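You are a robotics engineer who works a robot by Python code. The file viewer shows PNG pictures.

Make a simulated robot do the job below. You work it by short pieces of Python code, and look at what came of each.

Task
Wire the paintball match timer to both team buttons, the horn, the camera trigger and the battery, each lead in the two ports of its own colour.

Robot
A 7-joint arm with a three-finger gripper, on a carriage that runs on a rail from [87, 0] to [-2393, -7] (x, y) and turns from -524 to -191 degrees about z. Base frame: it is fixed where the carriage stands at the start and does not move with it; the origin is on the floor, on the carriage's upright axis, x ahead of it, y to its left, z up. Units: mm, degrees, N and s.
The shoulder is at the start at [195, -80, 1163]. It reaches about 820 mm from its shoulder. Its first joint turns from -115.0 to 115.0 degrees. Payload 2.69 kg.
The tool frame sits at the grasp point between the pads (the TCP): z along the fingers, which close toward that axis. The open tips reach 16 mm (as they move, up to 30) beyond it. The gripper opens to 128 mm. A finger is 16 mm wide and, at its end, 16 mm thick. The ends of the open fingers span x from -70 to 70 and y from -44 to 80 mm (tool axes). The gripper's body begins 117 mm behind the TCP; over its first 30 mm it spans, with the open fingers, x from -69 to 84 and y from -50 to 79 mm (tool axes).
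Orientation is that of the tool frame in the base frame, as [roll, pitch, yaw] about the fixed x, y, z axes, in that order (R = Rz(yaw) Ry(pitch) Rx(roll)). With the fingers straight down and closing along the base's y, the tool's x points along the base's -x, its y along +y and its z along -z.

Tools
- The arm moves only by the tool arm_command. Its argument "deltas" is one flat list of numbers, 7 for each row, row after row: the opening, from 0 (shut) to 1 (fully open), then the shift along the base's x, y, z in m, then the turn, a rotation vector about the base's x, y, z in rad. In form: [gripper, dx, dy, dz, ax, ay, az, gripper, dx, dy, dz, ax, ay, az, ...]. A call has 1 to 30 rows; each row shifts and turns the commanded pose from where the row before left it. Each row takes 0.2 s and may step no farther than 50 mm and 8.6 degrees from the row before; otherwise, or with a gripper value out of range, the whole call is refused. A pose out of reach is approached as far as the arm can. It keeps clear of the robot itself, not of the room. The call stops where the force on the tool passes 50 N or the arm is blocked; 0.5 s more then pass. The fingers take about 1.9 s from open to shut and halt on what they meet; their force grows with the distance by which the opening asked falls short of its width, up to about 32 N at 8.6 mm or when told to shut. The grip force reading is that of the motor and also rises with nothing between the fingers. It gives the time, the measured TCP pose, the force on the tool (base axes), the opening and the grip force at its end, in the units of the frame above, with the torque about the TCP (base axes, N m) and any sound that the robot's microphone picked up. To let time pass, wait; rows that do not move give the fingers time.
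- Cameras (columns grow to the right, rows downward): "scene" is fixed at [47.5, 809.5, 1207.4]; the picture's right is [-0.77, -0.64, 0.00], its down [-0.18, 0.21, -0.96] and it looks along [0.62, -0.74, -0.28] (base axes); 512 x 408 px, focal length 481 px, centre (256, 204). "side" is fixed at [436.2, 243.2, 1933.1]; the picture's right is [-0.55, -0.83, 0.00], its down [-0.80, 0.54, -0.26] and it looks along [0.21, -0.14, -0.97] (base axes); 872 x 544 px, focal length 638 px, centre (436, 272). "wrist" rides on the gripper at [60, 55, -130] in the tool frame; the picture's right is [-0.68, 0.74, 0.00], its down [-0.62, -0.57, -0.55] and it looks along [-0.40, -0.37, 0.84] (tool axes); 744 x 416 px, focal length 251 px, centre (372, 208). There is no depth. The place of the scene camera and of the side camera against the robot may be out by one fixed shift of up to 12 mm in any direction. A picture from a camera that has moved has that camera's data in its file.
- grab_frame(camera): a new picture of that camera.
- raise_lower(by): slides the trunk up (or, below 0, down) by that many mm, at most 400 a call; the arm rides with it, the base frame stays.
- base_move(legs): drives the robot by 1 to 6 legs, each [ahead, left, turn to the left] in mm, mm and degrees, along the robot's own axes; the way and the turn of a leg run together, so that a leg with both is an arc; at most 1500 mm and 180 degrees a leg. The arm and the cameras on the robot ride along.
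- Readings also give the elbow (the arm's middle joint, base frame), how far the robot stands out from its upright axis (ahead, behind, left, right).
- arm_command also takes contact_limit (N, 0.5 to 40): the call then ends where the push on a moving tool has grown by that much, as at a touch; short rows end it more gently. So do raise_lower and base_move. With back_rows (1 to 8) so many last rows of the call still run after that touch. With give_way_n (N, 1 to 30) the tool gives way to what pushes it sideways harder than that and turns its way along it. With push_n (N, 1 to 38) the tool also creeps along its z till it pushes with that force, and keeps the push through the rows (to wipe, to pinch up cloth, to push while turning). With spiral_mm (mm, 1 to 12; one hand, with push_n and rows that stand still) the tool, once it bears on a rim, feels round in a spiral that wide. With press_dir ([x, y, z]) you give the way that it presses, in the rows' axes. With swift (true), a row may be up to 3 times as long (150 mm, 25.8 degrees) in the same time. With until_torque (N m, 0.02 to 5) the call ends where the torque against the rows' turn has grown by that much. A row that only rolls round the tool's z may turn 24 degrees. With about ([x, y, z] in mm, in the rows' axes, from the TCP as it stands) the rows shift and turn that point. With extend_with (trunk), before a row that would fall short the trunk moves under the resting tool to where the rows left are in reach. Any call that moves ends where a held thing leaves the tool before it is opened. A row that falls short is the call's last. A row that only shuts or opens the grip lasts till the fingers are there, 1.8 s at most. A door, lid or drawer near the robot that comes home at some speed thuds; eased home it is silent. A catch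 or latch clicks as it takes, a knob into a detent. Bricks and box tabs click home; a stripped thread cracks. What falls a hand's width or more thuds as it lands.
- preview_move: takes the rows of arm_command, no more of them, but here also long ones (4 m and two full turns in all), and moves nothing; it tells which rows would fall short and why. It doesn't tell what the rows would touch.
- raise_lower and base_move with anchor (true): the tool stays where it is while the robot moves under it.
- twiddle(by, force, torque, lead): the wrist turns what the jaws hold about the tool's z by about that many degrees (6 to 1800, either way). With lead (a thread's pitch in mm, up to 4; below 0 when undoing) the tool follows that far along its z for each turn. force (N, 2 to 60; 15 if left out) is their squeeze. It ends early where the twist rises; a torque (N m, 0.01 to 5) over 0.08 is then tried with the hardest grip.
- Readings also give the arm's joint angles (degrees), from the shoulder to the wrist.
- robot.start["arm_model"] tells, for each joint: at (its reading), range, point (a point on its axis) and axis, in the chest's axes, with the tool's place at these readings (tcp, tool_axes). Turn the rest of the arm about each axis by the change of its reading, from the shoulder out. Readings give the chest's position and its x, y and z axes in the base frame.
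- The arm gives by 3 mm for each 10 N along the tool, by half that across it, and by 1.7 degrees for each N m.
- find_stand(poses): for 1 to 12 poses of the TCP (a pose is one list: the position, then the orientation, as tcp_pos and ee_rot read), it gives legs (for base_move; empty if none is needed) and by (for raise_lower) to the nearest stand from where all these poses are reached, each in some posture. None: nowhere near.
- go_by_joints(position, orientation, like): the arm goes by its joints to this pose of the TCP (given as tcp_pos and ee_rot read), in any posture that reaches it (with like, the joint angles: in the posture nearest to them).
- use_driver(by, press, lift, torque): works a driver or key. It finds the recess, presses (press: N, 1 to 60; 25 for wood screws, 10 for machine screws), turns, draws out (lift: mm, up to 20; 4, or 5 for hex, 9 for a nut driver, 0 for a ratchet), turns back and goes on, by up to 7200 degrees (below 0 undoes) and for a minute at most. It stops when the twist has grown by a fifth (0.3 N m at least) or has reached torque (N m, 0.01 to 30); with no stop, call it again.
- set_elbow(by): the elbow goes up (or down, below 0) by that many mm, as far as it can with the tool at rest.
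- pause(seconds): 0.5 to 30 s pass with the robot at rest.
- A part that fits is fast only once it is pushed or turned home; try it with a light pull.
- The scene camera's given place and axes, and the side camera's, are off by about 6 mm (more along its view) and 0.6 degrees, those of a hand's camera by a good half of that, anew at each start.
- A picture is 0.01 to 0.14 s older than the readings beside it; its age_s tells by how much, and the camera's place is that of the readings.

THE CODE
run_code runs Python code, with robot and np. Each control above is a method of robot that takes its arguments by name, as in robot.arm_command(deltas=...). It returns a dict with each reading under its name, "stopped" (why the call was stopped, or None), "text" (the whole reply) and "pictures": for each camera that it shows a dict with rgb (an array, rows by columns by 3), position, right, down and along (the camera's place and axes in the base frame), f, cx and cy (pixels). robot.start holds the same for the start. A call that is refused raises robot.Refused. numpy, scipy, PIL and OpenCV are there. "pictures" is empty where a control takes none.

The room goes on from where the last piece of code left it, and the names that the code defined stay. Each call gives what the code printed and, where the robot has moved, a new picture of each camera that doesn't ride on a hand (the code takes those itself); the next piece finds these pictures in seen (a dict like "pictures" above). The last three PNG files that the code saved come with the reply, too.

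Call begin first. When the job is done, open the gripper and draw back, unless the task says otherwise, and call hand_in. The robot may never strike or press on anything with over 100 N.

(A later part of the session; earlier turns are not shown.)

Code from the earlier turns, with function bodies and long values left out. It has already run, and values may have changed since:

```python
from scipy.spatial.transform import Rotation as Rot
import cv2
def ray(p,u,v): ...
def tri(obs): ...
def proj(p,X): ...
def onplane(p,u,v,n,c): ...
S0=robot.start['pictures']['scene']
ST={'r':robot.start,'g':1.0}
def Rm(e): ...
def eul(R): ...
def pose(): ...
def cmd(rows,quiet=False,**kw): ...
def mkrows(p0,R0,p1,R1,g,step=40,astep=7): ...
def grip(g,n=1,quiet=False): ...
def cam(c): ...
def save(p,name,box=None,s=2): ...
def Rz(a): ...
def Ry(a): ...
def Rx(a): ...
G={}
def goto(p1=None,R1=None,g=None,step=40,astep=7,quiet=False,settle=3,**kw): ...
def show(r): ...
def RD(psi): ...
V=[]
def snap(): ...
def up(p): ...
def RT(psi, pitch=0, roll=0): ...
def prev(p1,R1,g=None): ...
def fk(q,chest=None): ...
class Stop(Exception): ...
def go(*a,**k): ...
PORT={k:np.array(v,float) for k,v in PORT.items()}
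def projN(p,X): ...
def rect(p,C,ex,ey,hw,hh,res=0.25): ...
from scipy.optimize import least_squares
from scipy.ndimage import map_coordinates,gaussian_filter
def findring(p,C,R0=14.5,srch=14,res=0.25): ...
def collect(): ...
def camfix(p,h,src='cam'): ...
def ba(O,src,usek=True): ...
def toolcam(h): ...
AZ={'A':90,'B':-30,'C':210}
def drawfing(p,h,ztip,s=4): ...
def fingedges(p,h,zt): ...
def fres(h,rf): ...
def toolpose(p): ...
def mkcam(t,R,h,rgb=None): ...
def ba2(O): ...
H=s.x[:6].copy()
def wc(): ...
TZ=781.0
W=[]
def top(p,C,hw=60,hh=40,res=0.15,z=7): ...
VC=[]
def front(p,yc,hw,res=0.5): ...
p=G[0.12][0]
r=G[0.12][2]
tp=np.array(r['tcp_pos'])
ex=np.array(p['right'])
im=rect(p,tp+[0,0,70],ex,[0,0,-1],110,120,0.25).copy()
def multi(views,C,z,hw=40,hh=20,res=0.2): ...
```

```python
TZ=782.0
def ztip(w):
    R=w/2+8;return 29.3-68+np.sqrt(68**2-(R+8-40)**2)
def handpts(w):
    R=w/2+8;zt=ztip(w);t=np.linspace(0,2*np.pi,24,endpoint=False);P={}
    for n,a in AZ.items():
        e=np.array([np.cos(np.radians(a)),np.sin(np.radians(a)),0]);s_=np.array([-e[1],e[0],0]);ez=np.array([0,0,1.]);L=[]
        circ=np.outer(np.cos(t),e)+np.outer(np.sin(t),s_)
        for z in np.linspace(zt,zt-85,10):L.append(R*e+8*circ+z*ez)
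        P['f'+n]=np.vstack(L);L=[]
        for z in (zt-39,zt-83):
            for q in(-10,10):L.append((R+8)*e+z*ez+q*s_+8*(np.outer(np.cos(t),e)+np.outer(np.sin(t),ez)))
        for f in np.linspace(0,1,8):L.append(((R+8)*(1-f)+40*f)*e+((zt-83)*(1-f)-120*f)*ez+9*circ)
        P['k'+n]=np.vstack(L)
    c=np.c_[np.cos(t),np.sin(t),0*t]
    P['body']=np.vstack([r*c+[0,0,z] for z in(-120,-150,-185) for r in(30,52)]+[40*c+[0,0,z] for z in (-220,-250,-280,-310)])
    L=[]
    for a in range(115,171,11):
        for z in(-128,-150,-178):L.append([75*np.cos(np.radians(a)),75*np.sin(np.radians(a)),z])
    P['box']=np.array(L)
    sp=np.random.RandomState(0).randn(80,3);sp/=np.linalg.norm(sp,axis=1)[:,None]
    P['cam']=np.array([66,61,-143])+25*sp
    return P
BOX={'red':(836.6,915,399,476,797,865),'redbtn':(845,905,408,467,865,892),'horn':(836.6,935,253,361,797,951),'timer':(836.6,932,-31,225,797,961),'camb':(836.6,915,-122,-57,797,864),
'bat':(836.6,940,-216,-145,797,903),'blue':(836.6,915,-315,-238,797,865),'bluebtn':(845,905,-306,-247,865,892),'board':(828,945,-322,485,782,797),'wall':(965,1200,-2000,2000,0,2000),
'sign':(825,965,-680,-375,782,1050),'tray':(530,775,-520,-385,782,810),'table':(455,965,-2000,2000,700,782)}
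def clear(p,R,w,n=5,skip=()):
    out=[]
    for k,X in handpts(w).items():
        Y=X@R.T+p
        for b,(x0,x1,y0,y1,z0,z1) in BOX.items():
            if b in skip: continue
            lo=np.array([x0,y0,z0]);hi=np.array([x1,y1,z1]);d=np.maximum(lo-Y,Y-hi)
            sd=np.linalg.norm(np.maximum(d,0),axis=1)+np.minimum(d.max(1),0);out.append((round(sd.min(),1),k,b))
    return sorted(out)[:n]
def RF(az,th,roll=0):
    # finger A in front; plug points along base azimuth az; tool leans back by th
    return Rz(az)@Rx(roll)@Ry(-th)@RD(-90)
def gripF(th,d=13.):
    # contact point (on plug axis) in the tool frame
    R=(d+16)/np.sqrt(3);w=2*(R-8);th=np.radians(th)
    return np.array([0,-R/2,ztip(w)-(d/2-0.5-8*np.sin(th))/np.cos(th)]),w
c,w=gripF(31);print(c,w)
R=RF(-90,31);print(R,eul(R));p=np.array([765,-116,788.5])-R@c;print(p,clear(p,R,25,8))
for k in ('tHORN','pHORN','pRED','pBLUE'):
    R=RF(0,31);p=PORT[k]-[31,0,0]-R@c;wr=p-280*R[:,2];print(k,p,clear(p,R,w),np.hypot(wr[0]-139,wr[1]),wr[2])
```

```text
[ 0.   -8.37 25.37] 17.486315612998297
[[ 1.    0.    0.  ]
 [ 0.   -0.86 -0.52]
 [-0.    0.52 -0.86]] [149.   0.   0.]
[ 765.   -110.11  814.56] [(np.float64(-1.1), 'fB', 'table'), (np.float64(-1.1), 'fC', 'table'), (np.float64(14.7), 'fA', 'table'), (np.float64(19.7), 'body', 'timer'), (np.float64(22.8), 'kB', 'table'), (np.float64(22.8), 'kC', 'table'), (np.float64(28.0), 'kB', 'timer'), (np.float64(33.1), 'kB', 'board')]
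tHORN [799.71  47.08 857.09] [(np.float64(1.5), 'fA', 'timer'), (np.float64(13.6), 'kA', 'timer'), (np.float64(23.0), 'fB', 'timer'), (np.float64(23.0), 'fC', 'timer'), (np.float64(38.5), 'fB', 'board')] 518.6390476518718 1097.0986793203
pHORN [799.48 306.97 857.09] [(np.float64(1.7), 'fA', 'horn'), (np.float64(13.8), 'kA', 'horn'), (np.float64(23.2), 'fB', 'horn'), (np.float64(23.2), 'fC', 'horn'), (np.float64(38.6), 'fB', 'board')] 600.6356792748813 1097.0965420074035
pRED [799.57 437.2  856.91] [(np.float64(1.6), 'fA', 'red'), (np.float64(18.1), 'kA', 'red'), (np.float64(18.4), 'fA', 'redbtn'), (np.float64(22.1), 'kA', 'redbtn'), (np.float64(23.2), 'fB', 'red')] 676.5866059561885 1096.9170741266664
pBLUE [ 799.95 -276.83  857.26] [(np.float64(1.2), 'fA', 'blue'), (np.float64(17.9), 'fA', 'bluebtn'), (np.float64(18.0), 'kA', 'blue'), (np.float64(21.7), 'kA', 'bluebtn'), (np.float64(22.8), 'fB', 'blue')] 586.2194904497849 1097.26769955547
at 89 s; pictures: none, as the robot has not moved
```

```python
def show(r):
    print('t',r['time_s'],'pos',r['tcp_pos'],'rot',r['ee_rot'],'F',r.get('mean force',r['ft_force']),'T',r['ft_torque'],'w',r['gripper_width'],'gf',r['grip_force'],'q',r['joint angles'],'stop',r['stopped'])
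    keys=('time_s','tcp_pos','ee_rot','ft_force','ft_torque','gripper_width','grip_force','joint angles','elbow','trunk travel','robot x','stands out','chest ','mean force','joints allow','stops so far','stopped in')
    for l in r['text'].split('\n'):
        if not l.startswith(keys): print('   >',l)
def pathclear(p1,R1,w=None,skip=()):
    p0,R0=pose();rv=Rot.from_matrix(R1@R0.T).as_rotvec();w=ST['r']['gripper_width'] if w is None else w
    return min(clear(p0+(np.array(p1)-p0)*f,Rot.from_rotvec(rv*f).as_matrix()@R0,w,1,skip)[0] for f in np.linspace(0,1,15))
def sgo(p1=None,R1=None,g=None,margin=8,**k):
    p0,R0=pose();p1=p0 if p1 is None else np.array(p1,float);R1=R0 if R1 is None else R1
    c=pathclear(p1,R1)
    if c[0]<margin: raise Stop('clearance %s'%(c,))
    t=prev(p1,R1)
    if 'every row' not in t: raise Stop(t)
    return go(p1,R1,g,**k)
sgo([660,200,890])
sgo([700,0,890],RD(-100))
R=RF(-90,31)
sgo([750,-90,870],R,g=0.22)
p=wc();save(p,'a.png');save(rect(p,[766,-122,788.5],[0,-1,0],[-1,0,0],60,35,0.12),'b.png',s=1)
```

```text
t 90.0 pos [657.8, 201.3, 889.0] rot [179.8, -0.2, 160.2] F [0.01, 0.0, 0.12] T [0.01, 0.03, 0.02] w 21.6 gf 0.0 q [-84.7, 79.7, 67.0, 44.7, -22.8, 81.0, 1.5] stop None
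t 93.2 pos [700.6, -0.4, 891.9] rot [-179.8, -0.1, 80.1] F [-0.16, 0.23, -0.04] T [0.0, 0.0, -0.01] w 21.6 gf 0.1 q [-64.6, 80.5, 70.5, 36.4, -25.5, 87.1, 58.5] stop None
t 96.5 pos [750.6, -88.9, 867.6] rot [148.9, 0.0, -0.1] F [-0.16, -0.25, 0.02] T [-0.01, -0.01, 0.0] w 27.8 gf 0.0 q [-53.7, 61.5, 86.3, 16.7, -58.2, 89.2, 154.0] stop None
at 96 s; pictures: scene, side, a.png, b.png
```

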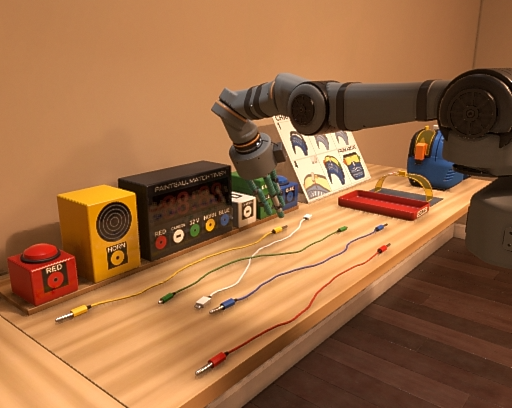

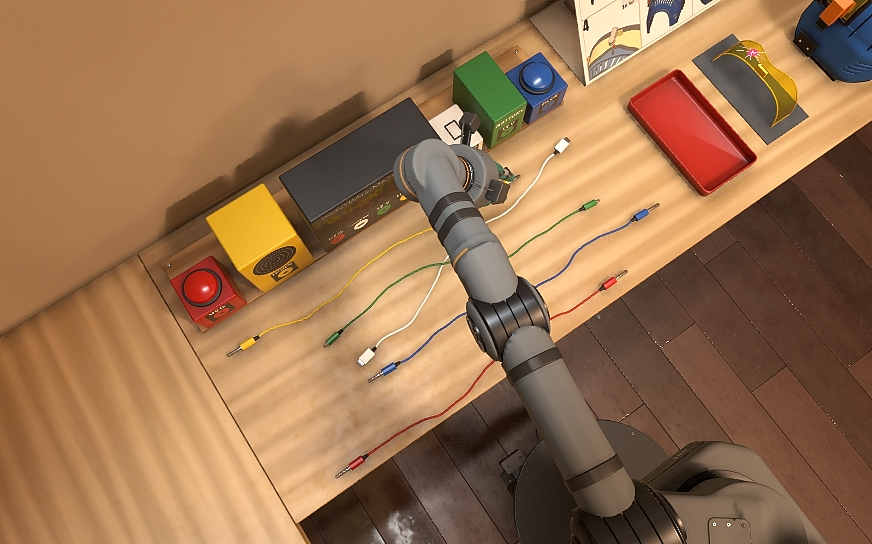

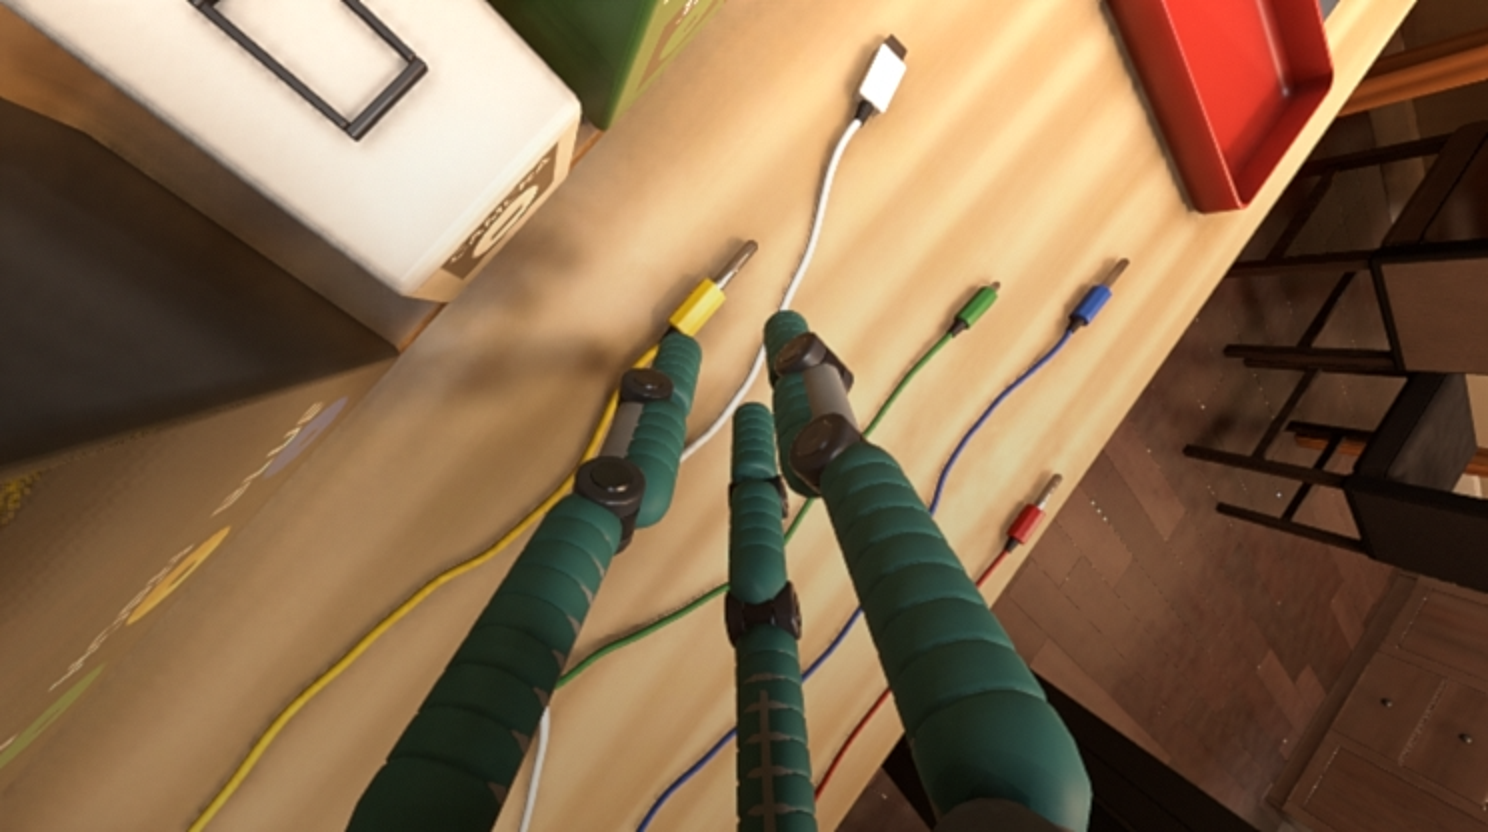

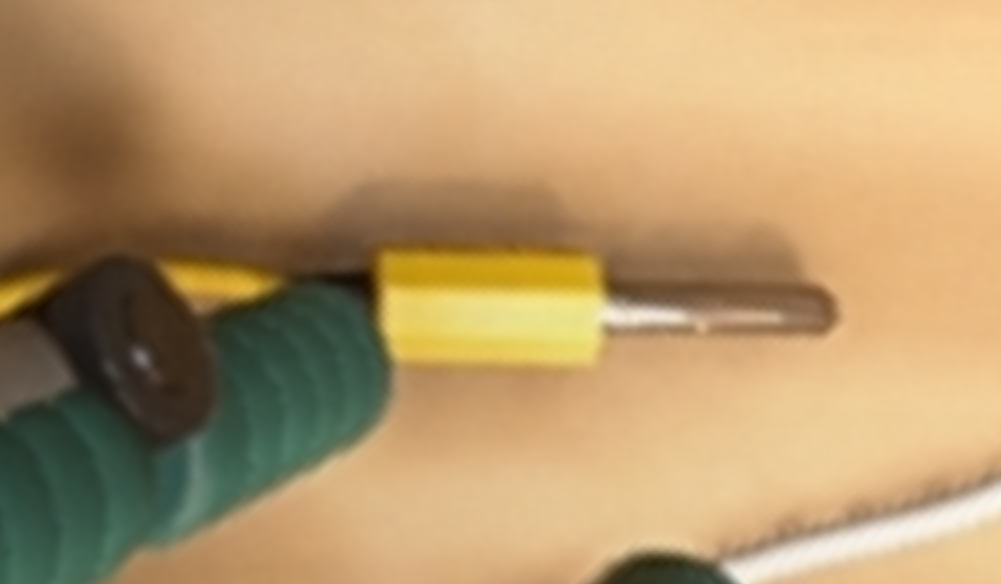

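```python
from scipy.spatial import ConvexHull
# plug frame: origin at the body's front face centre, x forward, z up
def ringpts(x,r,n=16,ph=0):
    t=np.arange(n)*2*np.pi/n+ph;return np.c_[np.full(n,x),r*np.cos(t),r*np.sin(t)]
def boxpts(x,a,b): return np.array([[x,sa*a,sb*b] for sa in(1,-1) for sb in(1,-1)],float)
def octo(x,d): return ringpts(x,d/2/np.cos(np.pi/8),8,np.pi/8)
MOD={'jack':dict(L=26,pin=30,d=13,h=13,parts=[np.vstack([octo(0,13),octo(-26,13)]),np.vstack([ringpts(0,3.15),ringpts(27.2,3.15),ringpts(29,2.3),ringpts(30,1.0)]),np.vstack([ringpts(-26,3.6),ringpts(-35,2.7)])]),
'dc':dict(L=25,pin=9.5,d=12,h=12,parts=[np.vstack([octo(0,12),octo(-25,12)]),np.vstack([ringpts(0,2.75),ringpts(7.2,2.75),ringpts(8.7,2.0),ringpts(9.5,1.0)]),np.vstack([ringpts(-25,3.5),ringpts(-34,2.5)])]),
'usb':dict(L=25,pin=9.5,d=16,h=8,parts=[np.vstack([boxpts(0,8,4),boxpts(-25,8,4)]),np.vstack([boxpts(0,6,2.25),boxpts(8.3,6,2.25),boxpts(9.5,5,1.2)]),np.vstack([ringpts(-25,3.5),ringpts(-34,2.6)])])}
def fingmask(p,tp,tR,w,dil=1.5):
    s=4;m=np.zeros((p['rgb'].shape[0]*s,p['rgb'].shape[1]*s),np.uint8)
    for k,X in handpts(w).items():
        if k[0]=='f': gs=[X]
        elif k[0]=='k': gs=[X[:48],X[48:96],X[96:]]
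        else: continue
        for g in gs:
            uv,z=projN(p,g@tR.T+tp)
            if (z<5).any(): uv=uv[z>5]
            if len(uv)>2: cv2.fillConvexPoly(m,cv2.convexHull(np.clip(uv*s,-2e4,2e4).astype(np.int32)),1)
    return cv2.dilate(m,np.ones((int(2*dil*s)+1,)*2,np.uint8))[s//2::s,s//2::s]>0
def silh(p,kind,P,R,mask=None,sp=1.0):
    hulls=[]
    for X in MOD[kind]['parts']:
        uv=projN(p,X@R.T+P)[0];v=ConvexHull(uv).vertices;hulls.append((X[v],uv[v]))
    S=[]
    for i,(X,uv) in enumerate(hulls):
        acc=0
        for j in range(len(X)):
            a,b=uv[j],uv[(j+1)%len(X)];L=np.linalg.norm(b-a)
            if L<1e-6: continue
            n=np.array([b[1]-a[1],a[0]-b[0]])/L
            while acc<L:
                f=acc/L;q=a+(b-a)*f;acc+=sp
                if any(cv2.pointPolygonTest(h[1].astype(np.float32),(float(q[0]),float(q[1])),True)>(-1.0 if i else 99) for k,h in enumerate(hulls) if k!=i):continue
                if not(3<q[0]<p['rgb'].shape[1]-3 and 3<q[1]<p['rgb'].shape[0]-3):continue
                if mask is not None and mask[int(q[1]),int(q[0])]:continue
                S.append((X[j]*(1-f)+X[(j+1)%len(X)]*f,q,n,i))
            acc-=L
    return S
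def edges(p,S,rng):
    if 'lab' not in p: p['lab']=cv2.cvtColor(p['rgb'].astype(np.float32)/255,cv2.COLOR_RGB2Lab)
    ts=np.arange(-rng-1,rng+1.01,0.1);Q=np.array([s[1] for s in S]);N=np.array([s[2] for s in S]);T=np.c_[-N[:,1],N[:,0]]
    pr=0
    for o in(-0.7,0,0.7):
        U=Q[:,None]+ts[None,:,None]*N[:,None]+o*T[:,None]-0.5
        pr=pr+np.stack([map_coordinates(p['lab'][...,c],[U[...,1],U[...,0]],order=1) for c in range(3)],-1)/3
    g=np.linalg.norm(gaussian_filter(pr,(0,4,0),order=(0,1,0),mode='nearest')*10*[1,1.3,1.3],axis=2)
    gw=(g*np.exp(-(ts/(1.2*rng))**2))[:,10:-10];j=gw.argmax(1)+10
    # climb to the true local maximum
    for _ in range(8):
        ii=np.arange(len(j));j=np.clip(j+(g[ii,j+1]>g[ii,j]).astype(int)-(g[ii,j-1]>g[ii,j]).astype(int),1,len(ts)-2)
    st=g[np.arange(len(j)),j]
    return Q+ts[j][:,None]*N,np.clip((st-2.5)/10,0,1)
def fitplug(views,kind,fn,x0,prior=None,rngs=(4,3,2,1.5,1.2,1.2)):
    x=np.array(x0,float)
    for rng in rngs:
        P,R=fn(x);D=[]
        for p in views:
            S=silh(p,kind,P,R,p.get('mask'))
            if len(S)<3: continue
            E,wt=edges(p,S,rng*p.get('rs',1));D.append((p,np.array([s[0] for s in S]),np.array([s[2] for s in S]),E,np.sqrt(wt)))
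        def f(x):
            P,R=fn(x);o=[((projN(p,X@R.T+P)[0]-E)*N).sum(1)*wt for p,X,N,E,wt in D]
            return np.concatenate(o+([prior(x)] if prior else []))
        s=least_squares(f,x,loss='soft_l1',f_scale=0.3);x=s.x
    cov=np.linalg.pinv(s.jac.T@s.jac)*0.5**2
    return x,np.sqrt(np.diag(cov)),np.median(abs(s.fun))
def overlay(p,kind,P,R,half=55,size=600,extra=()):
    c=projN(p,P)[0];s=size/(2*half);M=np.array([[s,0,-(c[0]-half)*s+s/2-.5],[0,s,-(c[1]-half)*s+s/2-.5]])
    im=cv2.warpAffine(p['rgb'],M,(size,size),flags=cv2.INTER_CUBIC)
    for X,q,n,i in silh(p,kind,P,R,None,sp=half/35):
        u=(q-(c-half))*s;cv2.circle(im,(int(u[0]*16),int(u[1]*16)),18,(255,0,255),-1,cv2.LINE_AA,4)
    for X in extra:
        u=(projN(p,X)[0]-(c-half))*s;cv2.drawMarker(im,(int(u[0]),int(u[1])),(0,255,255),cv2.MARKER_CROSS,14,1)
    return im
def wcm():
    p=wc();p['mask']=fingmask(p,p['tp'],p['tR'],p['w']);return p
def ontable(p,kind,x0):
    fn=lambda x:(np.array([x[0],x[1],TZ+MOD[kind]['h']/2]),Rz(x[2]))
    x,sd,md=fitplug([p],kind,fn,x0);print('on table',x,sd,round(md,2));return x,overlay(p,kind,*fn(x))
p=wcm();x,im=ontable(p,'jack',[764,-134,-90]);save(im,'a.png',s=1)
```

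```text
on table [ 764.07 -132.44  -90.3 ] [0.09 0.16 0.28] 0.35
at 96 s; pictures: a.png
```

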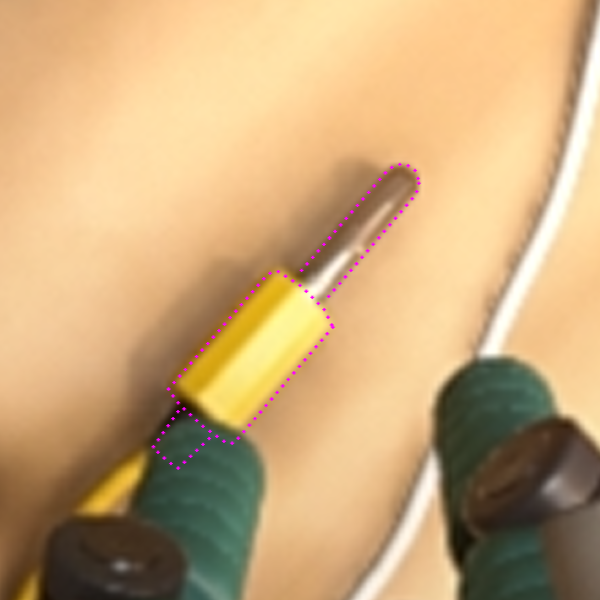

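```python
def fitdims(p,kind,x0):
    x=np.r_[x0,1,1,1,1,1];base=[X.copy() for X in MOD[kind]['parts']];L0=MOD[kind]['L']
    def sc(X,i,x):
        X=X.copy();X[:,1:]*=np.where(i==0,x[3],np.where(i==1,x[4],x[7]))[:,None]
        X[:,0]=np.where(i==0,X[:,0]*x[5],np.where(i==1,X[:,0]*x[6],X[:,0]-L0*(x[5]-1)));return X
    for rng in(3,2,1.5,1.5):
        P=np.array([x[0],x[1],TZ+MOD[kind]['h']/2]);S=silh(p,kind,P,Rz(x[2]),p.get('mask'));E,wt=edges(p,S,rng)
        X=np.array([s[0] for s in S]);N=np.array([s[2] for s in S]);I=np.array([s[3] for s in S])
        f=lambda x:np.r_[((projN(p,sc(X,I,x)@Rz(x[2]).T+[x[0],x[1],P[2]])[0]-E)*N).sum(1)*np.sqrt(wt),(x[3:]-1)*2]
        x=least_squares(f,x,loss='soft_l1',f_scale=0.3).x
    return x
np.set_printoptions(precision=3)
for q in W: q['mask']=fingmask(q,q['tp'],q['tR'],q['w'])
print('jack',fitdims(p,'jack',[764,-132.4,-90]))
for q in W: print('jack',fitdims(q,'jack',[595.5,260.5,88]))
print('dc',fitdims(W[2],'dc',[694.5,313,99]))
for q in W: print('usb',fitdims(q,'usb',[633.5,280,101]))
np.set_printoptions(precision=2)
```

```text
jack [ 764.127 -132.584  -90.469    0.933    0.972    0.952    0.988    1.   ]
jack [595.385 259.063  88.546   0.954   0.711   0.988   1.009   0.992]
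jack [595.392 261.108  87.299   0.979   0.989   0.965   1.029   1.021]
jack [595.277 258.818  87.17    0.991   0.968   0.95    1.02    0.986]
dc [694.393 313.321  99.217   0.865   0.931   1.026   0.976   1.053]
usb [634.411 279.959 101.606   0.94    0.913   0.973   0.921   1.072]
usb [633.395 281.221 102.067   0.992   0.927   1.018   0.99    1.089]
usb [633.189 279.252 101.913   1.009   0.95    1.001   0.903   1.09 ]
at 96 s; pictures: none, as the robot has not moved
```

```python
MOD['jack']=dict(L=25,pin=30,d=12.5,h=12.5,parts=[np.vstack([octo(0,12.4),octo(-25,12.4)]),np.vstack([ringpts(0,3.1),ringpts(27.4,3.1),ringpts(29.1,2.3),ringpts(30,1.0)]),np.vstack([ringpts(-25,3.6),ringpts(-34,2.7)])])
MOD['dc']=dict(L=25,pin=9.4,d=11,h=11,parts=[np.vstack([octo(0,10.7),octo(-25.2,10.7)]),np.vstack([ringpts(0,2.65),ringpts(7.2,2.65),ringpts(8.6,2.0),ringpts(9.4,1.0)]),np.vstack([ringpts(-25.2,3.6),ringpts(-34.2,2.6)])])
MOD['usb']=dict(L=25,pin=9,d=16,h=8,parts=[np.vstack([boxpts(0,7.9,4),boxpts(-25,7.9,4)]),np.vstack([boxpts(0,5.8,2.2),boxpts(7.8,5.8,2.2),boxpts(9,4.9,1.2)]),np.vstack([ringpts(-25,3.7),ringpts(-34,2.7)])])
x,im=ontable(p,'jack',x)
TH=31.;BACK=19.5
def graspF(x):
    R=RF(x[2],TH);c,w=gripF(TH,12.5)
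    C=np.array([x[0],x[1],TZ+6.25])-BACK*Rz(x[2])[:,0]
    return C-R@c,R
pg,Rg=graspF(x);print(pg)
sgo(pg+[0,0,22],Rg,g=0.195,margin=5)
p=wcm();x,im=ontable(p,'jack',x)
pg,Rg=graspF(x);print(pg,p['tp'])
def shift(d,g=None,step=10,settle=3,quiet=False,rv=(0,0,0),**kw):
    g=ST['g'] if g is None else g;d=np.array(d,float);rv=np.array(rv,float)
    n=int(max(1,np.ceil(np.linalg.norm(d)/step),np.ceil(np.degrees(np.linalg.norm(rv))/5)))
    return cmd([[g,*(d/n/1000),*(rv/n)]]*n+[[g,0,0,0,0,0,0]]*settle,quiet=quiet,**kw)
shift(pg+[0,0,5]-p['tp'],rv=Rot.from_matrix(Rg@p['tR'].T).as_rotvec(),step=5,contact_limit=4)
p=wcm();x,im2=ontable(p,'jack',x);pg,Rg=graspF(x);print(pg-p['tp'])
save(np.hstack([im,im2]),'a.png',s=1)
```

```text
on table [ 764.07 -132.6   -90.4 ] [0.06 0.15 0.2 ] 0.18
[ 764.25 -106.97  814.43]
t 97.4 pos [764.1, -108.0, 836.8] rot [148.9, 0.0, -0.1] F [0.44, -0.16, -0.36] T [0.0, 0.02, 0.01] w 24.6 gf 0.1 q [-45.5, 53.9, 90.4, 15.2, -57.4, 86.0, 156.3] stop None
on table [ 764.54 -133.18  -90.72] [0.08 0.11 0.25] 0.2
[ 764.86 -107.55  814.43] [ 764.7  -108.01  836.89]
t 99.0 pos [765.3, -107.9, 818.8] rot [148.9, 0.0, -1.3] F [0.08, -0.02, 0.48] T [-0.01, 0.0, -0.03] w 24.6 gf 0.2 q [-42.6, 50.4, 92.6, 14.6, -57.4, 85.3, 158.8] stop None
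on table [ 764.43 -132.55  -91.32] [0.08 0.1  0.21] 0.3
[-0.06  1.68 -4.5 ]
at 99 s; pictures: scene, side, a.png
```

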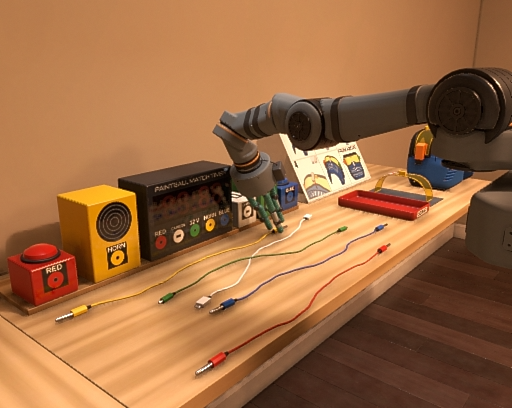

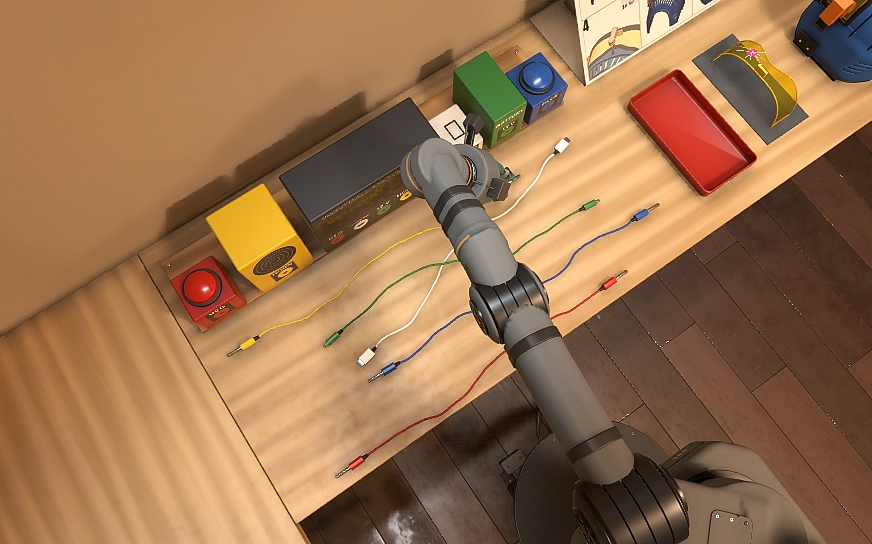

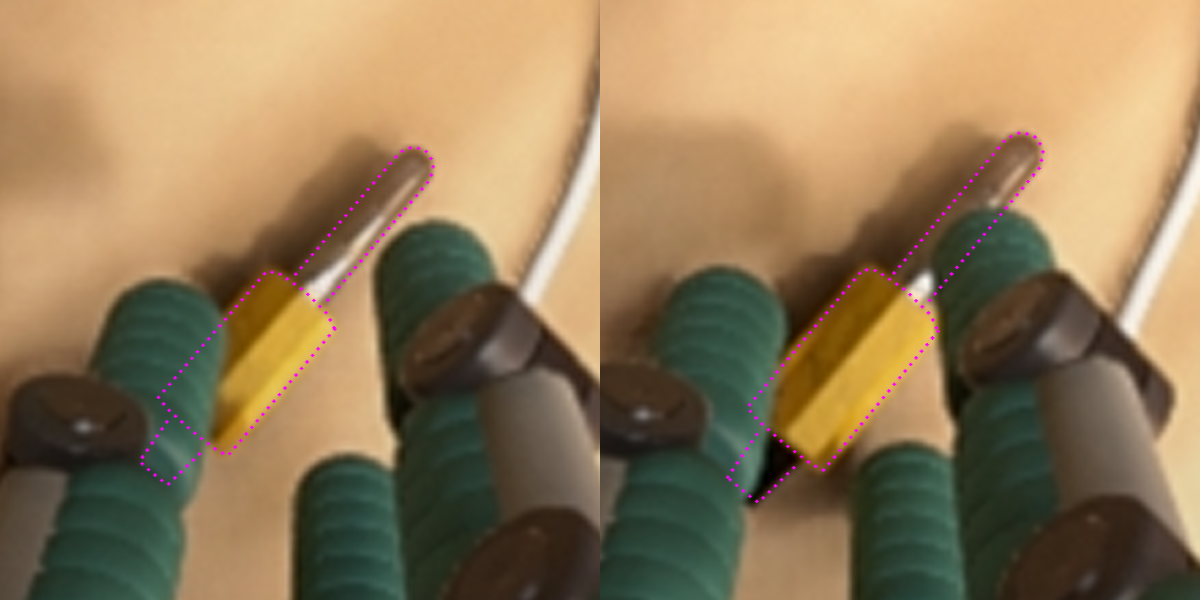

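```python
shift([0,1.2,0],settle=1,quiet=True)
r=cmd([[ST['g'],0,0,-0.0008,0,0,0]]*10,contact_limit=2.0)
r=grip(ST['g'],2)
r=cmd([[0.15,0,0,-0.0003,0,0,0],[0.15,0,0,-0.0003,0,0,0],[0.11,0,0,0,0,0,0],[0.0,0,0,0,0,0,0],[0,0,0,0,0,0,0],[0,0,0,0,0,0,0]])
p=wcm();x2,im=ontable(p,'jack',x)
save(im,'a.png',s=1)
```

```text
t 101.8 pos [764.5, -108.2, 814.9] rot [148.9, 0.0, -1.2] F [0.1, 0.8, 1.1] T [0.01, 0.04, -0.01] w 24.6 gf 0.1 q [-42.5, 50.1, 93.2, 14.5, -57.3, 85.0, 159.3] stop stopped in row 9: the force on the tool changed by as much as was asked; the commanded pose now lies on the row's line, as far along as the tool got
t 102.3 pos [764.5, -108.1, 814.9] rot [148.9, 0.0, -1.2] F [-0.15, 0.17, 0.25] T [0.03, -0.01, 0.0] w 24.6 gf 0.1 q [-42.5, 50.1, 93.2, 14.5, -57.4, 85.0, 159.3] stop None
t 108.9 pos [764.4, -107.9, 814.2] rot [148.9, 0.0, -1.2] F [-0.01, -0.01, -0.01] T [-0.01, -0.01, 0.02] w 15.5 gf 31.7 q [-42.4, 50.0, 93.3, 14.5, -57.4, 84.9, 159.3] stop None
on table [ 764.77 -133.35  -92.31] [0.09 0.17 0.27] 0.1
at 109 s; pictures: scene, side, a.png
```

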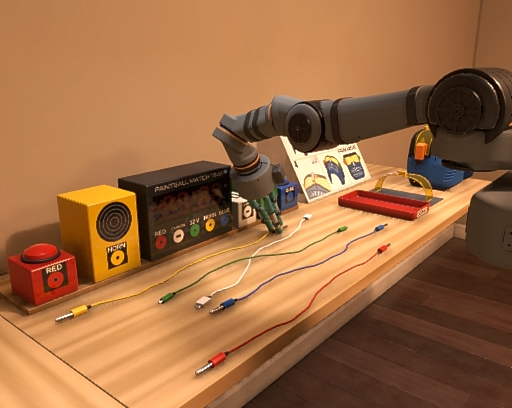

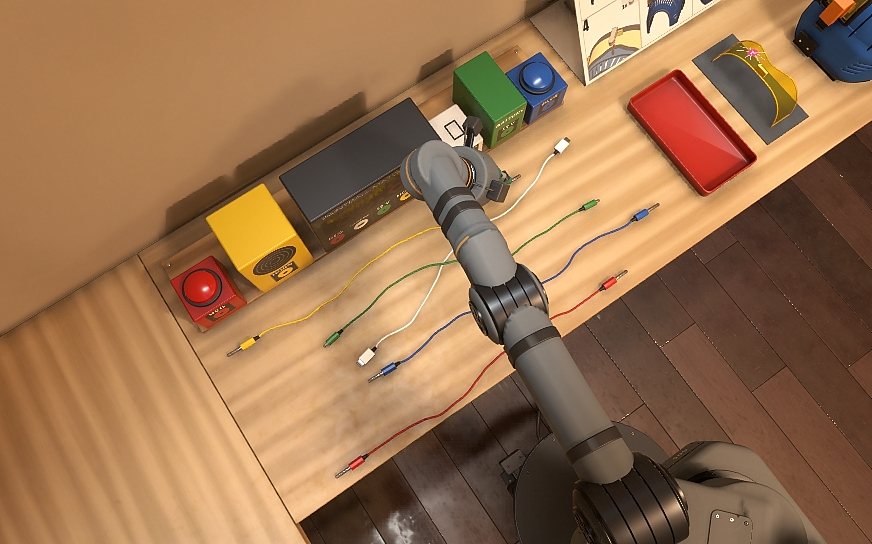

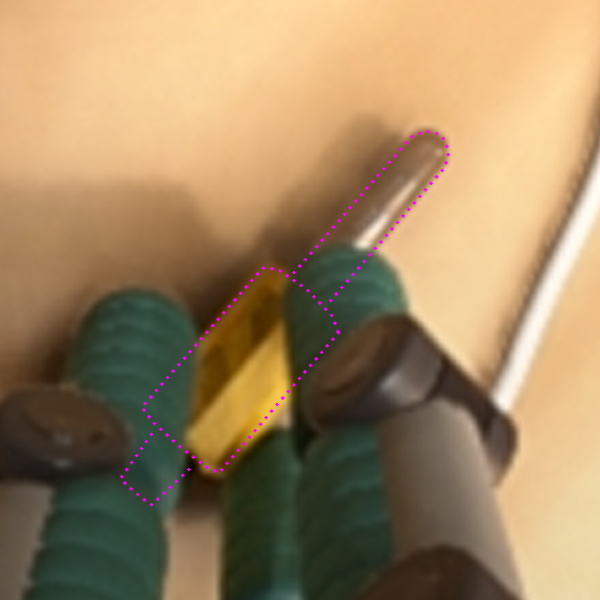

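```python
def handframe(p,x,kind):
    P=np.array([x[0],x[1],TZ+MOD[kind]['h']/2]);return p['tR'].T@(P-p['tp']),p['tR'].T@Rz(x[2])
HP,HR=handframe(p,x2,'jack');print(HP,HR[:,0])
def inhand(views,kind,HP,HR,back,sig=(2,0.3,0.7,1,4,4)):
    # unknown: shift of the pinch point (plug axes) and turns about it
    tp,tR=views[0]['tp'],views[0]['tR'];b=np.array([-back,0,0.])
    def hp(x):
        R=HR@Rot.from_rotvec(np.radians(x[3:])).as_matrix();return HP+HR@(b+x[:3])-R@b,R
    def fn(x):
        P,R=hp(x);return tp+tR@P,tR@R
    x,sd,md=fitplug(views,kind,fn,np.zeros(6),prior=lambda x:0.4*x/np.array(sig))
    print('in hand d',x,'sd',sd,round(md,2));return hp(x),fn(x)
shift([0,0,45],step=8)
p=wcm();(P1,R1),(Pw,Rw)=inhand([p],'jack',HP,HR,BACK);save(overlay(p,'jack',Pw,Rw),'a.png',s=1)
# scene camera
obs=[]
for k,C in PORT.items():
    P,inl,r,el=findring(S0,C+[-6,-2,10]);print(k,P,round(inl,2),round(r,1),round(el,2))
    if inl>0.7: obs.append((C,projN(S0,P)[0]))
```

```text
[ 0.35  8.76 35.09] [-0.02  0.86  0.52]
t 113.3 pos [763.7, -106.7, 857.7] rot [148.9, 0.0, -1.2] F [-0.13, -0.04, 0.16] T [-0.02, -0.01, 0.0] w 15.5 gf 32.1 q [-45.2, 53.2, 87.5, 16.5, -58.2, 88.8, 155.4] stop None
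in hand d [-0.11 -0.41  0.3  -0.03 -2.18  1.02] sd [0.28 0.31 0.94 1.25 1.97 0.66] 0.12
pRED [830.46 433.65 837.2 ] 0.92 15.0 0.16
pHORN [830.37 303.39 838.63] 0.97 15.2 0.2
tRED [830.53 193.44 839.11] 0.9 14.8 0.25
tCAM [830.54 143.41 839.82] 0.97 15.1 0.11
t12 [830.63  93.53 840.17] 0.86 15.0 0.09
tHORN [830.6   43.59 840.42] 0.86 15.1 0.25
tBLUE [830.73  -6.36 840.61] 0.74 14.8 0.19
pCAM [830.79 -92.65 841.81] 0.79 14.9 0.25
pBAT [ 830.94 -183.55  842.11] 0.68 14.9 1.01
pBLUE [ 830.84 -279.46  842.65] 0.67 14.4 0.75
at 114 s; pictures: scene, side, a.png
```

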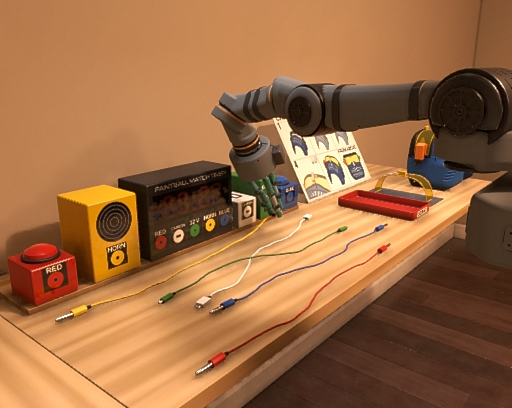

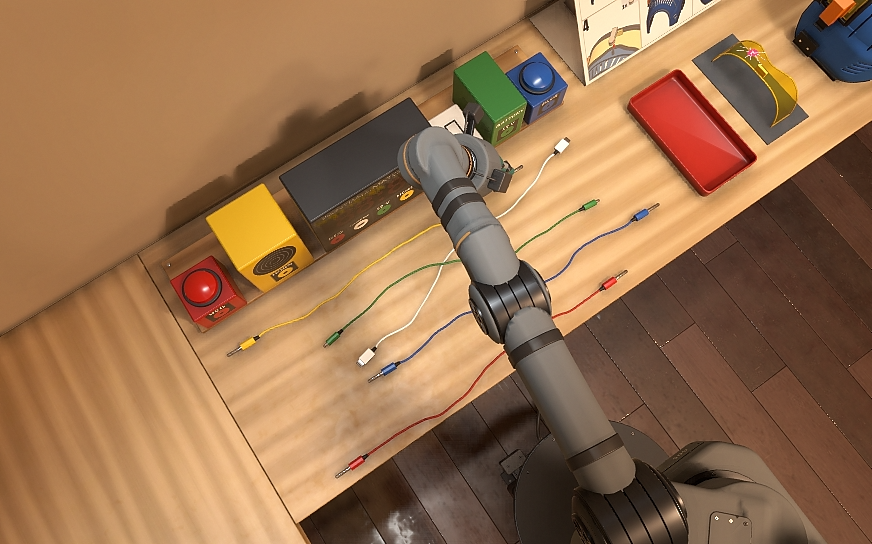

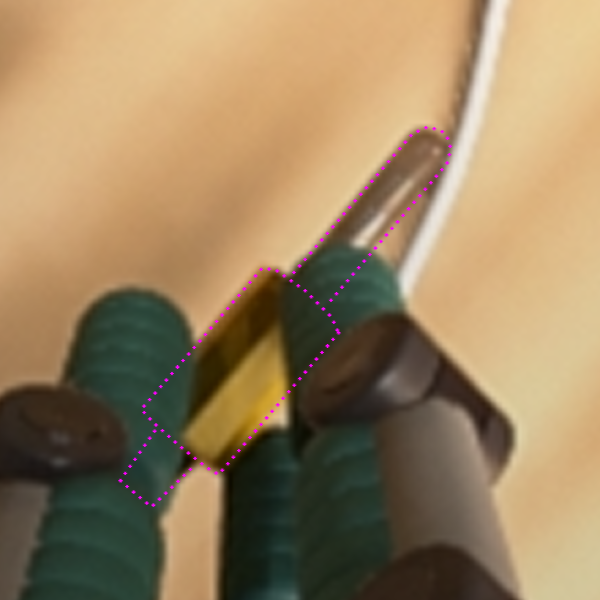

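```python
def adj(p,h):
    Rc=np.stack([p['right'],p['down'],p['along']],1);U,_,Vt=np.linalg.svd(Rc);R2=Rot.from_rotvec(np.radians(h[3:])).as_matrix()@U@Vt
    q=dict(p);q.pop('lab',None);q.update(position=np.array(p['position'])+h[:3],right=R2[:,0],down=R2[:,1],along=R2[:,2]);return q
def fitcam(p0,obs,plugs,h):
    for rng in(2,1.5,1.2,1,1):
        q=adj(p0,h);D=[]
        for kind,x in plugs:
            P=np.array([x[0],x[1],TZ+MOD[kind]['h']/2]);S=silh(q,kind,P,Rz(x[2]));E,wt=edges(q,S,rng)
            D.append((np.array([s[0] for s in S])@Rz(x[2]).T+P,np.array([s[2] for s in S]),E,np.sqrt(wt)))
        def f(h):
            q=adj(p0,h);return np.concatenate([(projN(q,C)[0]-uv)/0.15 for C,uv in obs]+[((projN(q,X)[0]-E)*N).sum(1)*wt/1.5 for X,N,E,wt in D]+[h[:3]/10,h[3:]/0.6])
        s=least_squares(f,h,loss='soft_l1');h=s.x
    print(h,(s.fun[:2*len(obs)]*0.15).round(2));return h
PL0=[('jack',[595.3,259.6,87.5]),('dc',[694.4,313.8,99.2]),('usb',[633.6,280.1,101.9]),('jack',[764.3,-132.8,-90.5])]
h=least_squares(lambda h:np.concatenate([(projN(adj(S0,h),C)[0]-uv)/0.15 for C,uv in obs]+[h[:3]/10,h[3:]/0.6]),np.zeros(6)).x;print(h)
HS=fitcam(S0,obs,PL0,h)
def sc():
    q=adj(cam('scene'),HS);q['rs']=0.6;return q
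def toolfor(Pw,Rw,HP,HR):
    R=Rw@HR.T;return Pw-R@HP,R
def noroll(HR):
    # plug frame in the tool with its roll chosen so that the tool's x stays level
    return HR
pt,Rt=toolfor(PORT['tHORN']-[30+25,0,0],np.eye(3),HP,HR);print(pt,eul(Rt))
sgo([700,-60,870],RF(-45,31),step=20,astep=5)
sgo([715,47,865],Rt,step=20,astep=5)
sgo(pt,Rt,step=15)
p=wcm();q=sc();q['mask']=fingmask(q,p['tp'],p['tR'],p['w'],0.7)
(P1,R1),(Pw,Rw)=inhand([p,q],'jack',HP,HR,BACK)
print('tip',Pw+30*Rw[:,0],'dir',Rw[:,0])
save(np.hstack([overlay(p,'jack',Pw,Rw,80,extra=[PORT['tHORN']]),overlay(q,'jack',Pw,Rw,35,extra=[PORT['tHORN']])]),'a.png',s=1)
```

```text
[ 6.66  1.25 -3.5   0.44  0.01 -0.04]
[12.46  2.44  0.67  0.36  0.43 -0.18] [-0.04 -0.02  0.03  0.06  0.03 -0.06  0.03  0.06  0.03  0.06  0.   -0.04 -0.04 -0.08  0.04  0.08]
[755.99  46.21 856.56] [148.9   -0.01  91.15]
t 119.3 pos [699.3, -60.7, 873.1] rot [149.1, 0.2, 45.1] F [0.05, -0.11, 0.22] T [0.03, 0.0, 0.0] w 15.5 gf 32.2 q [-92.7, 106.5, 70.3, 61.1, -44.9, 30.6, 143.7] stop None
t 122.6 pos [715.7, 48.3, 862.7] rot [149.1, -0.2, 91.2] F [-0.16, 0.51, -0.15] T [-0.03, -0.03, -0.01] w 15.5 gf 32.3 q [-60.1, 74.7, 55.2, 105.2, -35.6, -15.2, 119.0] stop None
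t 124.5 pos [756.2, 45.1, 856.5] rot [148.5, -0.1, 91.2] F [0.11, -0.31, -0.17] T [0.02, -0.02, -0.01] w 15.5 gf 31.7 q [-52.3, 64.6, 58.2, 99.4, -37.4, -12.7, 121.7] stop None
in hand d [-0.17 -0.22  1.14 -0.2   0.77  0.2 ] sd [0.21 0.27 0.79 1.31 1.07 0.4 ] 0.29
tip [812.03  46.14 832.23] dir [ 1.    0.   -0.01]
at 125 s; pictures: scene, side, a.png
```

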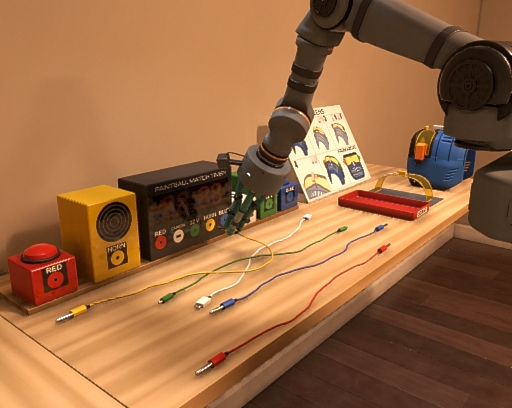

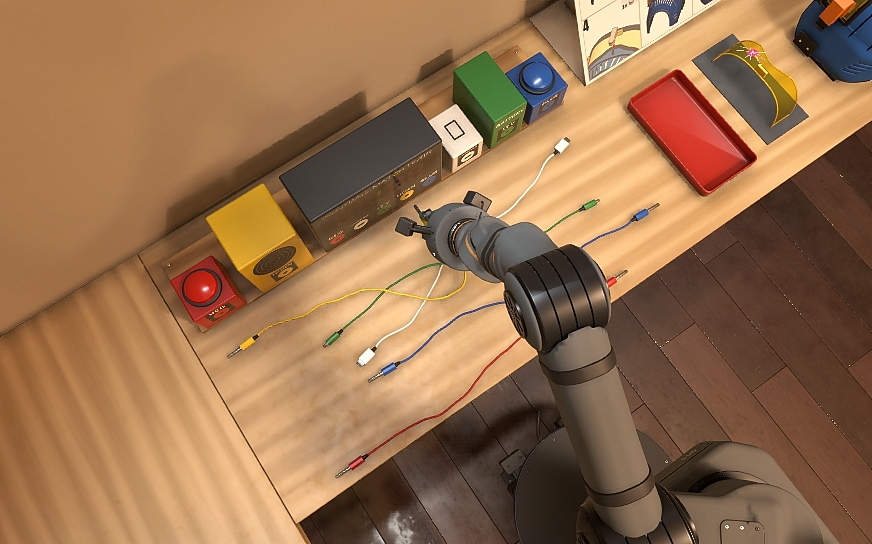

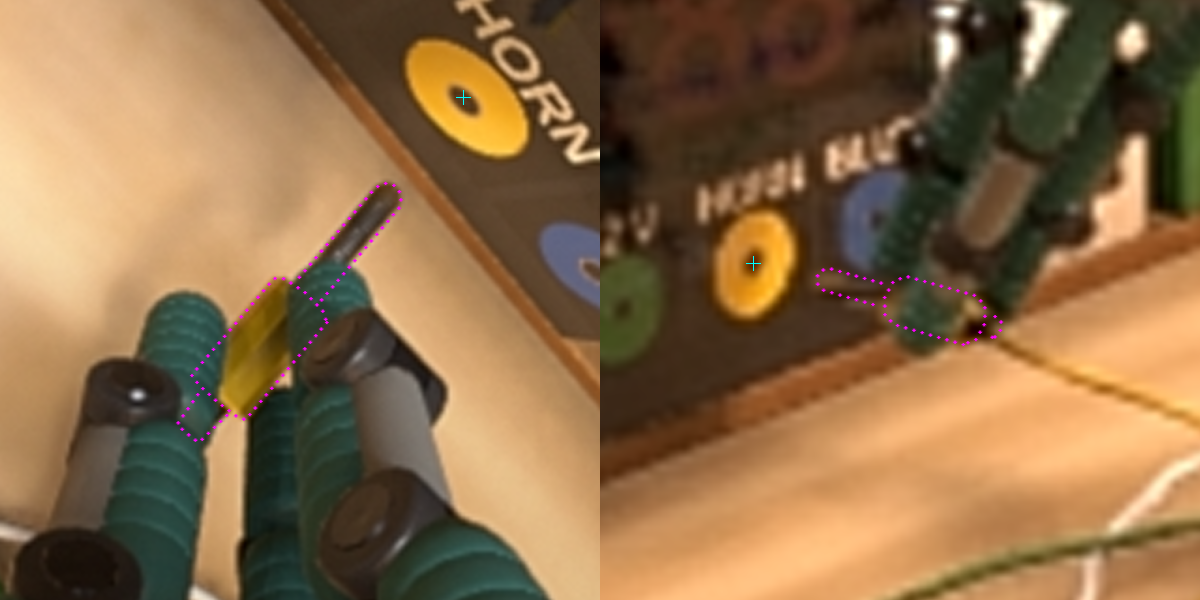

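```python
def anchor(p):
    ob=[]
    for k,C in PORT.items():
        uv,z=projN(p,C);d=C-p['position'];dist=np.linalg.norm(d)
        if z<30 or not(15<uv[0]<729 and 15<uv[1]<401) or dist>300 or d[0]/dist<0.2:continue
        P,inl,r,el=findring(p,C,srch=4)
        if inl>0.6 and 13.6<r<15.2 and el<0.5: ob.append((k,C,projN(p,P)[0],inl))
    def mk(x): return p['tp']+x[:3],Rot.from_rotvec(np.radians(x[3:])).as_matrix()@p['tR']
    f=lambda x:np.concatenate([(projN(mkcam(*mk(x),H),C)[0]-uv)/(0.15 if inl>.85 else 0.4) for k,C,uv,inl in ob]+[x[:3]/0.55,x[3:]/0.06])
    x=least_squares(f,np.zeros(6)).x
    t,R=mk(x);q=mkcam(t,R,H,p['rgb']);q.update(tp=t,tR=R,w=p['w'],mask=p['mask']);print('anchor',[o[0] for o in ob],x[:3]);return q
def look(port,kind,HP,HR,back,half=60,**k):
    p=anchor(wcm());q=sc();q['mask']=fingmask(q,p['tp'],p['tR'],p['w'],0.7)
    (P1,R1),(Pw,Rw)=inhand([p,q],kind,HP,HR,back,**k)
    tip=Pw+MOD[kind]['pin']*Rw[:,0];tip0=p['tp']+p['tR']@(HP+MOD[kind]['pin']*HR[:,0])
    print('tip-port',tip-PORT[port],'(unfitted',tip0-PORT[port],') rpy',eul(Rw))
    im=np.hstack([overlay(p,kind,Pw,Rw,half,extra=[PORT[port]]),overlay(q,kind,Pw,Rw,half/2.4,extra=[PORT[port]])])
    return dict(p=p,q=q,HP=P1,HR=R1,P=Pw,R=Rw,err=tip-PORT[port],im=im)
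L=look('tHORN','jack',HP,HR,BACK)
shift(np.array([-5,0,0])-L['err'],step=5,contact_limit=3)
L=look('tHORN','jack',HP,HR,BACK);save(L['im'],'a.png',s=1)
```

```text
anchor ['t12', 'tHORN', 'tBLUE'] [ 0.24  0.59 -0.28]
in hand d [-0.26 -0.15  1.4  -0.19  0.73  0.25] sd [0.21 0.26 0.78 1.3  1.05 0.39] 0.24
tip-port [-24.4   -0.23   1.16] (unfitted [-24.13  -0.29   0.39] ) rpy [-0.06  0.33  0.32]
t 129.9 pos [774.9, 46.4, 855.4] rot [148.5, -0.1, 91.2] F [0.12, -0.23, 0.02] T [0.0, -0.01, 0.05] w 15.5 gf 31.8 q [-47.5, 58.3, 59.0, 97.3, -38.7, -11.1, 123.6] stop None
anchor ['t12', 'tHORN', 'tBLUE'] [ 0.18 -0.38 -0.17]
in hand d [-0.24 -0.02  2.21 -0.1   1.87  0.12] sd [0.24 0.25 0.82 1.26 1.12 0.41] 0.16
tip-port [-6.32  0.17  0.32] (unfitted [-6.05  0.1  -0.27] ) rpy [0.02 1.48 0.15]
at 131 s; pictures: scene, side, a.png
```

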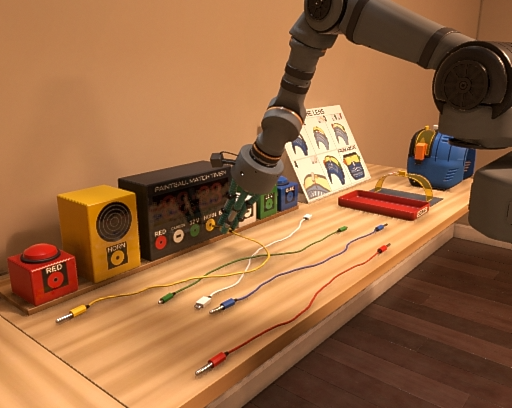

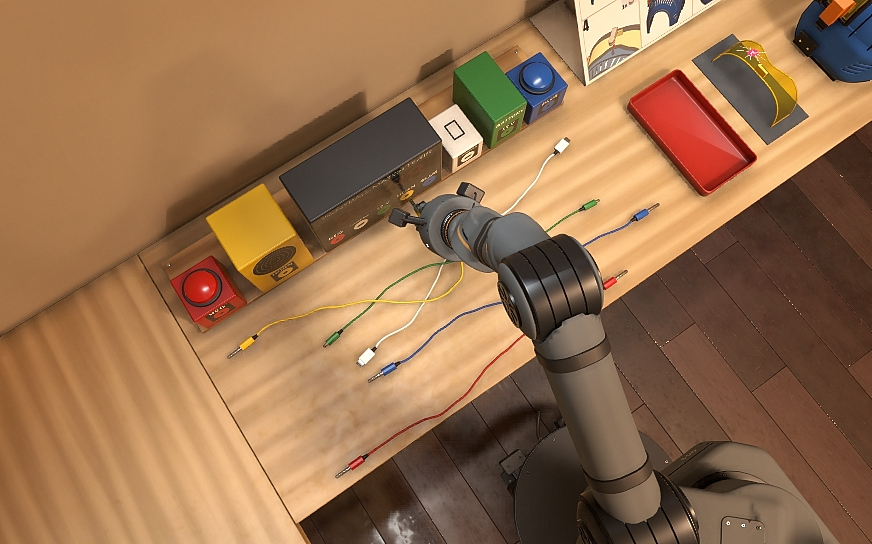

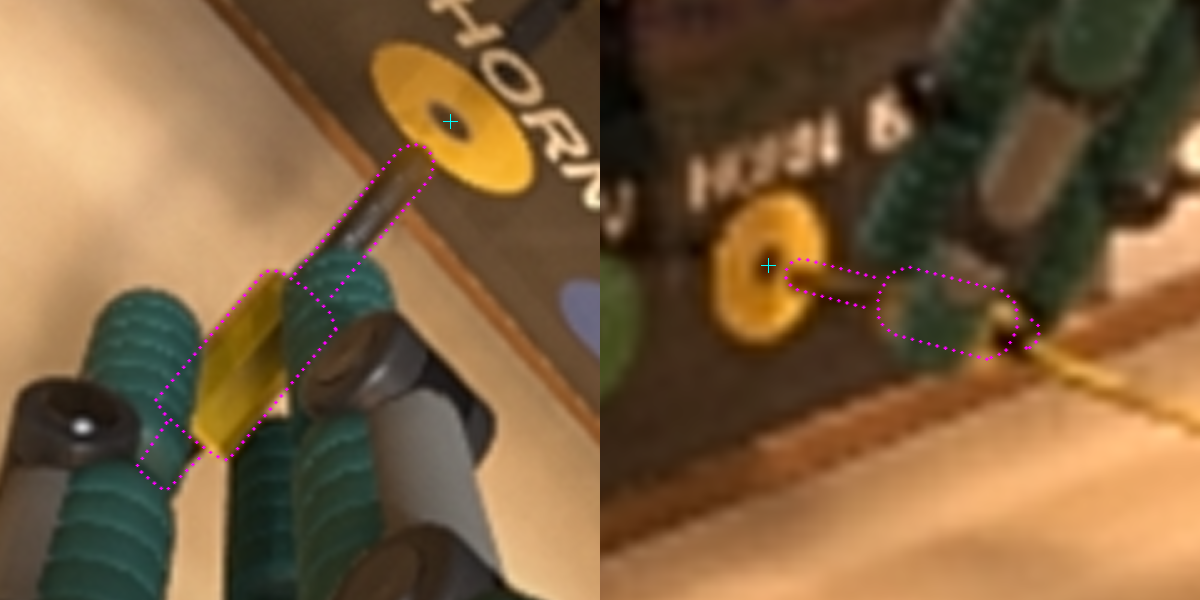

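```python
def push(dist,lim=6,seg=4,step=1.0,first=(0,0)):
    done=0
    while done<dist-1e-6:
        d=min(seg,dist-done);r=shift([d,first[0],first[1]],step=step,contact_limit=lim,settle=3,quiet=True);first=(0,0);done+=d
        if not r['stopped']: print(round(done,1),r['tcp_pos'],r.get('mean force'),r['ft_torque'],r['gripper_width'],[l for l in r['text'].split('\n') if 'sound' in l or 'click' in l])
        else: break
    return r
r=push(22,first=(-0.1,-0.1))
L=look('tHORN','jack',HP,HR,BACK);save(L['im'],'a.png',s=1)
```

```text
4 [778.9, 45.9, 856.8] [-0.36, -0.15, -0.32] [0.01, -0.03, -0.01] 15.5 []
8 [782.8, 47.5, 857.1] [-1.6, -0.05, 1.66] [0.02, -0.08, 0.05] 15.5 []
12 [787.9, 46.5, 855.2] [-0.36, 0.26, 0.12] [0.05, 0.0, 0.02] 15.5 []
16 [790.3, 46.9, 855.1] [-2.74, -0.46, 0.09] [-0.03, 0.08, 0.0] 15.5 []
20 [793.1, 46.9, 855.2] [-5.66, 0.82, 1.55] [0.05, 0.16, 0.02] 15.5 []
22 [796.7, 45.7, 856.1] [-4.95, 0.4, 0.78] [0.01, 0.15, 0.0] 15.5 []
anchor ['tCAM', 't12', 'tHORN', 'tBLUE'] [ 0.11 -0.04 -0.41]
in hand d [ 0.06 -0.52 -0.35 -0.    0.02 -0.48] sd [0.23 0.3  0.78 1.25 1.19 0.54] 0.11
tip-port [15.52 -0.85 -1.01] (unfitted [15.46  0.08 -0.65] ) rpy [ 0.18 -0.01 -0.66]
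at 145 s; pictures: scene, side, a.png
```

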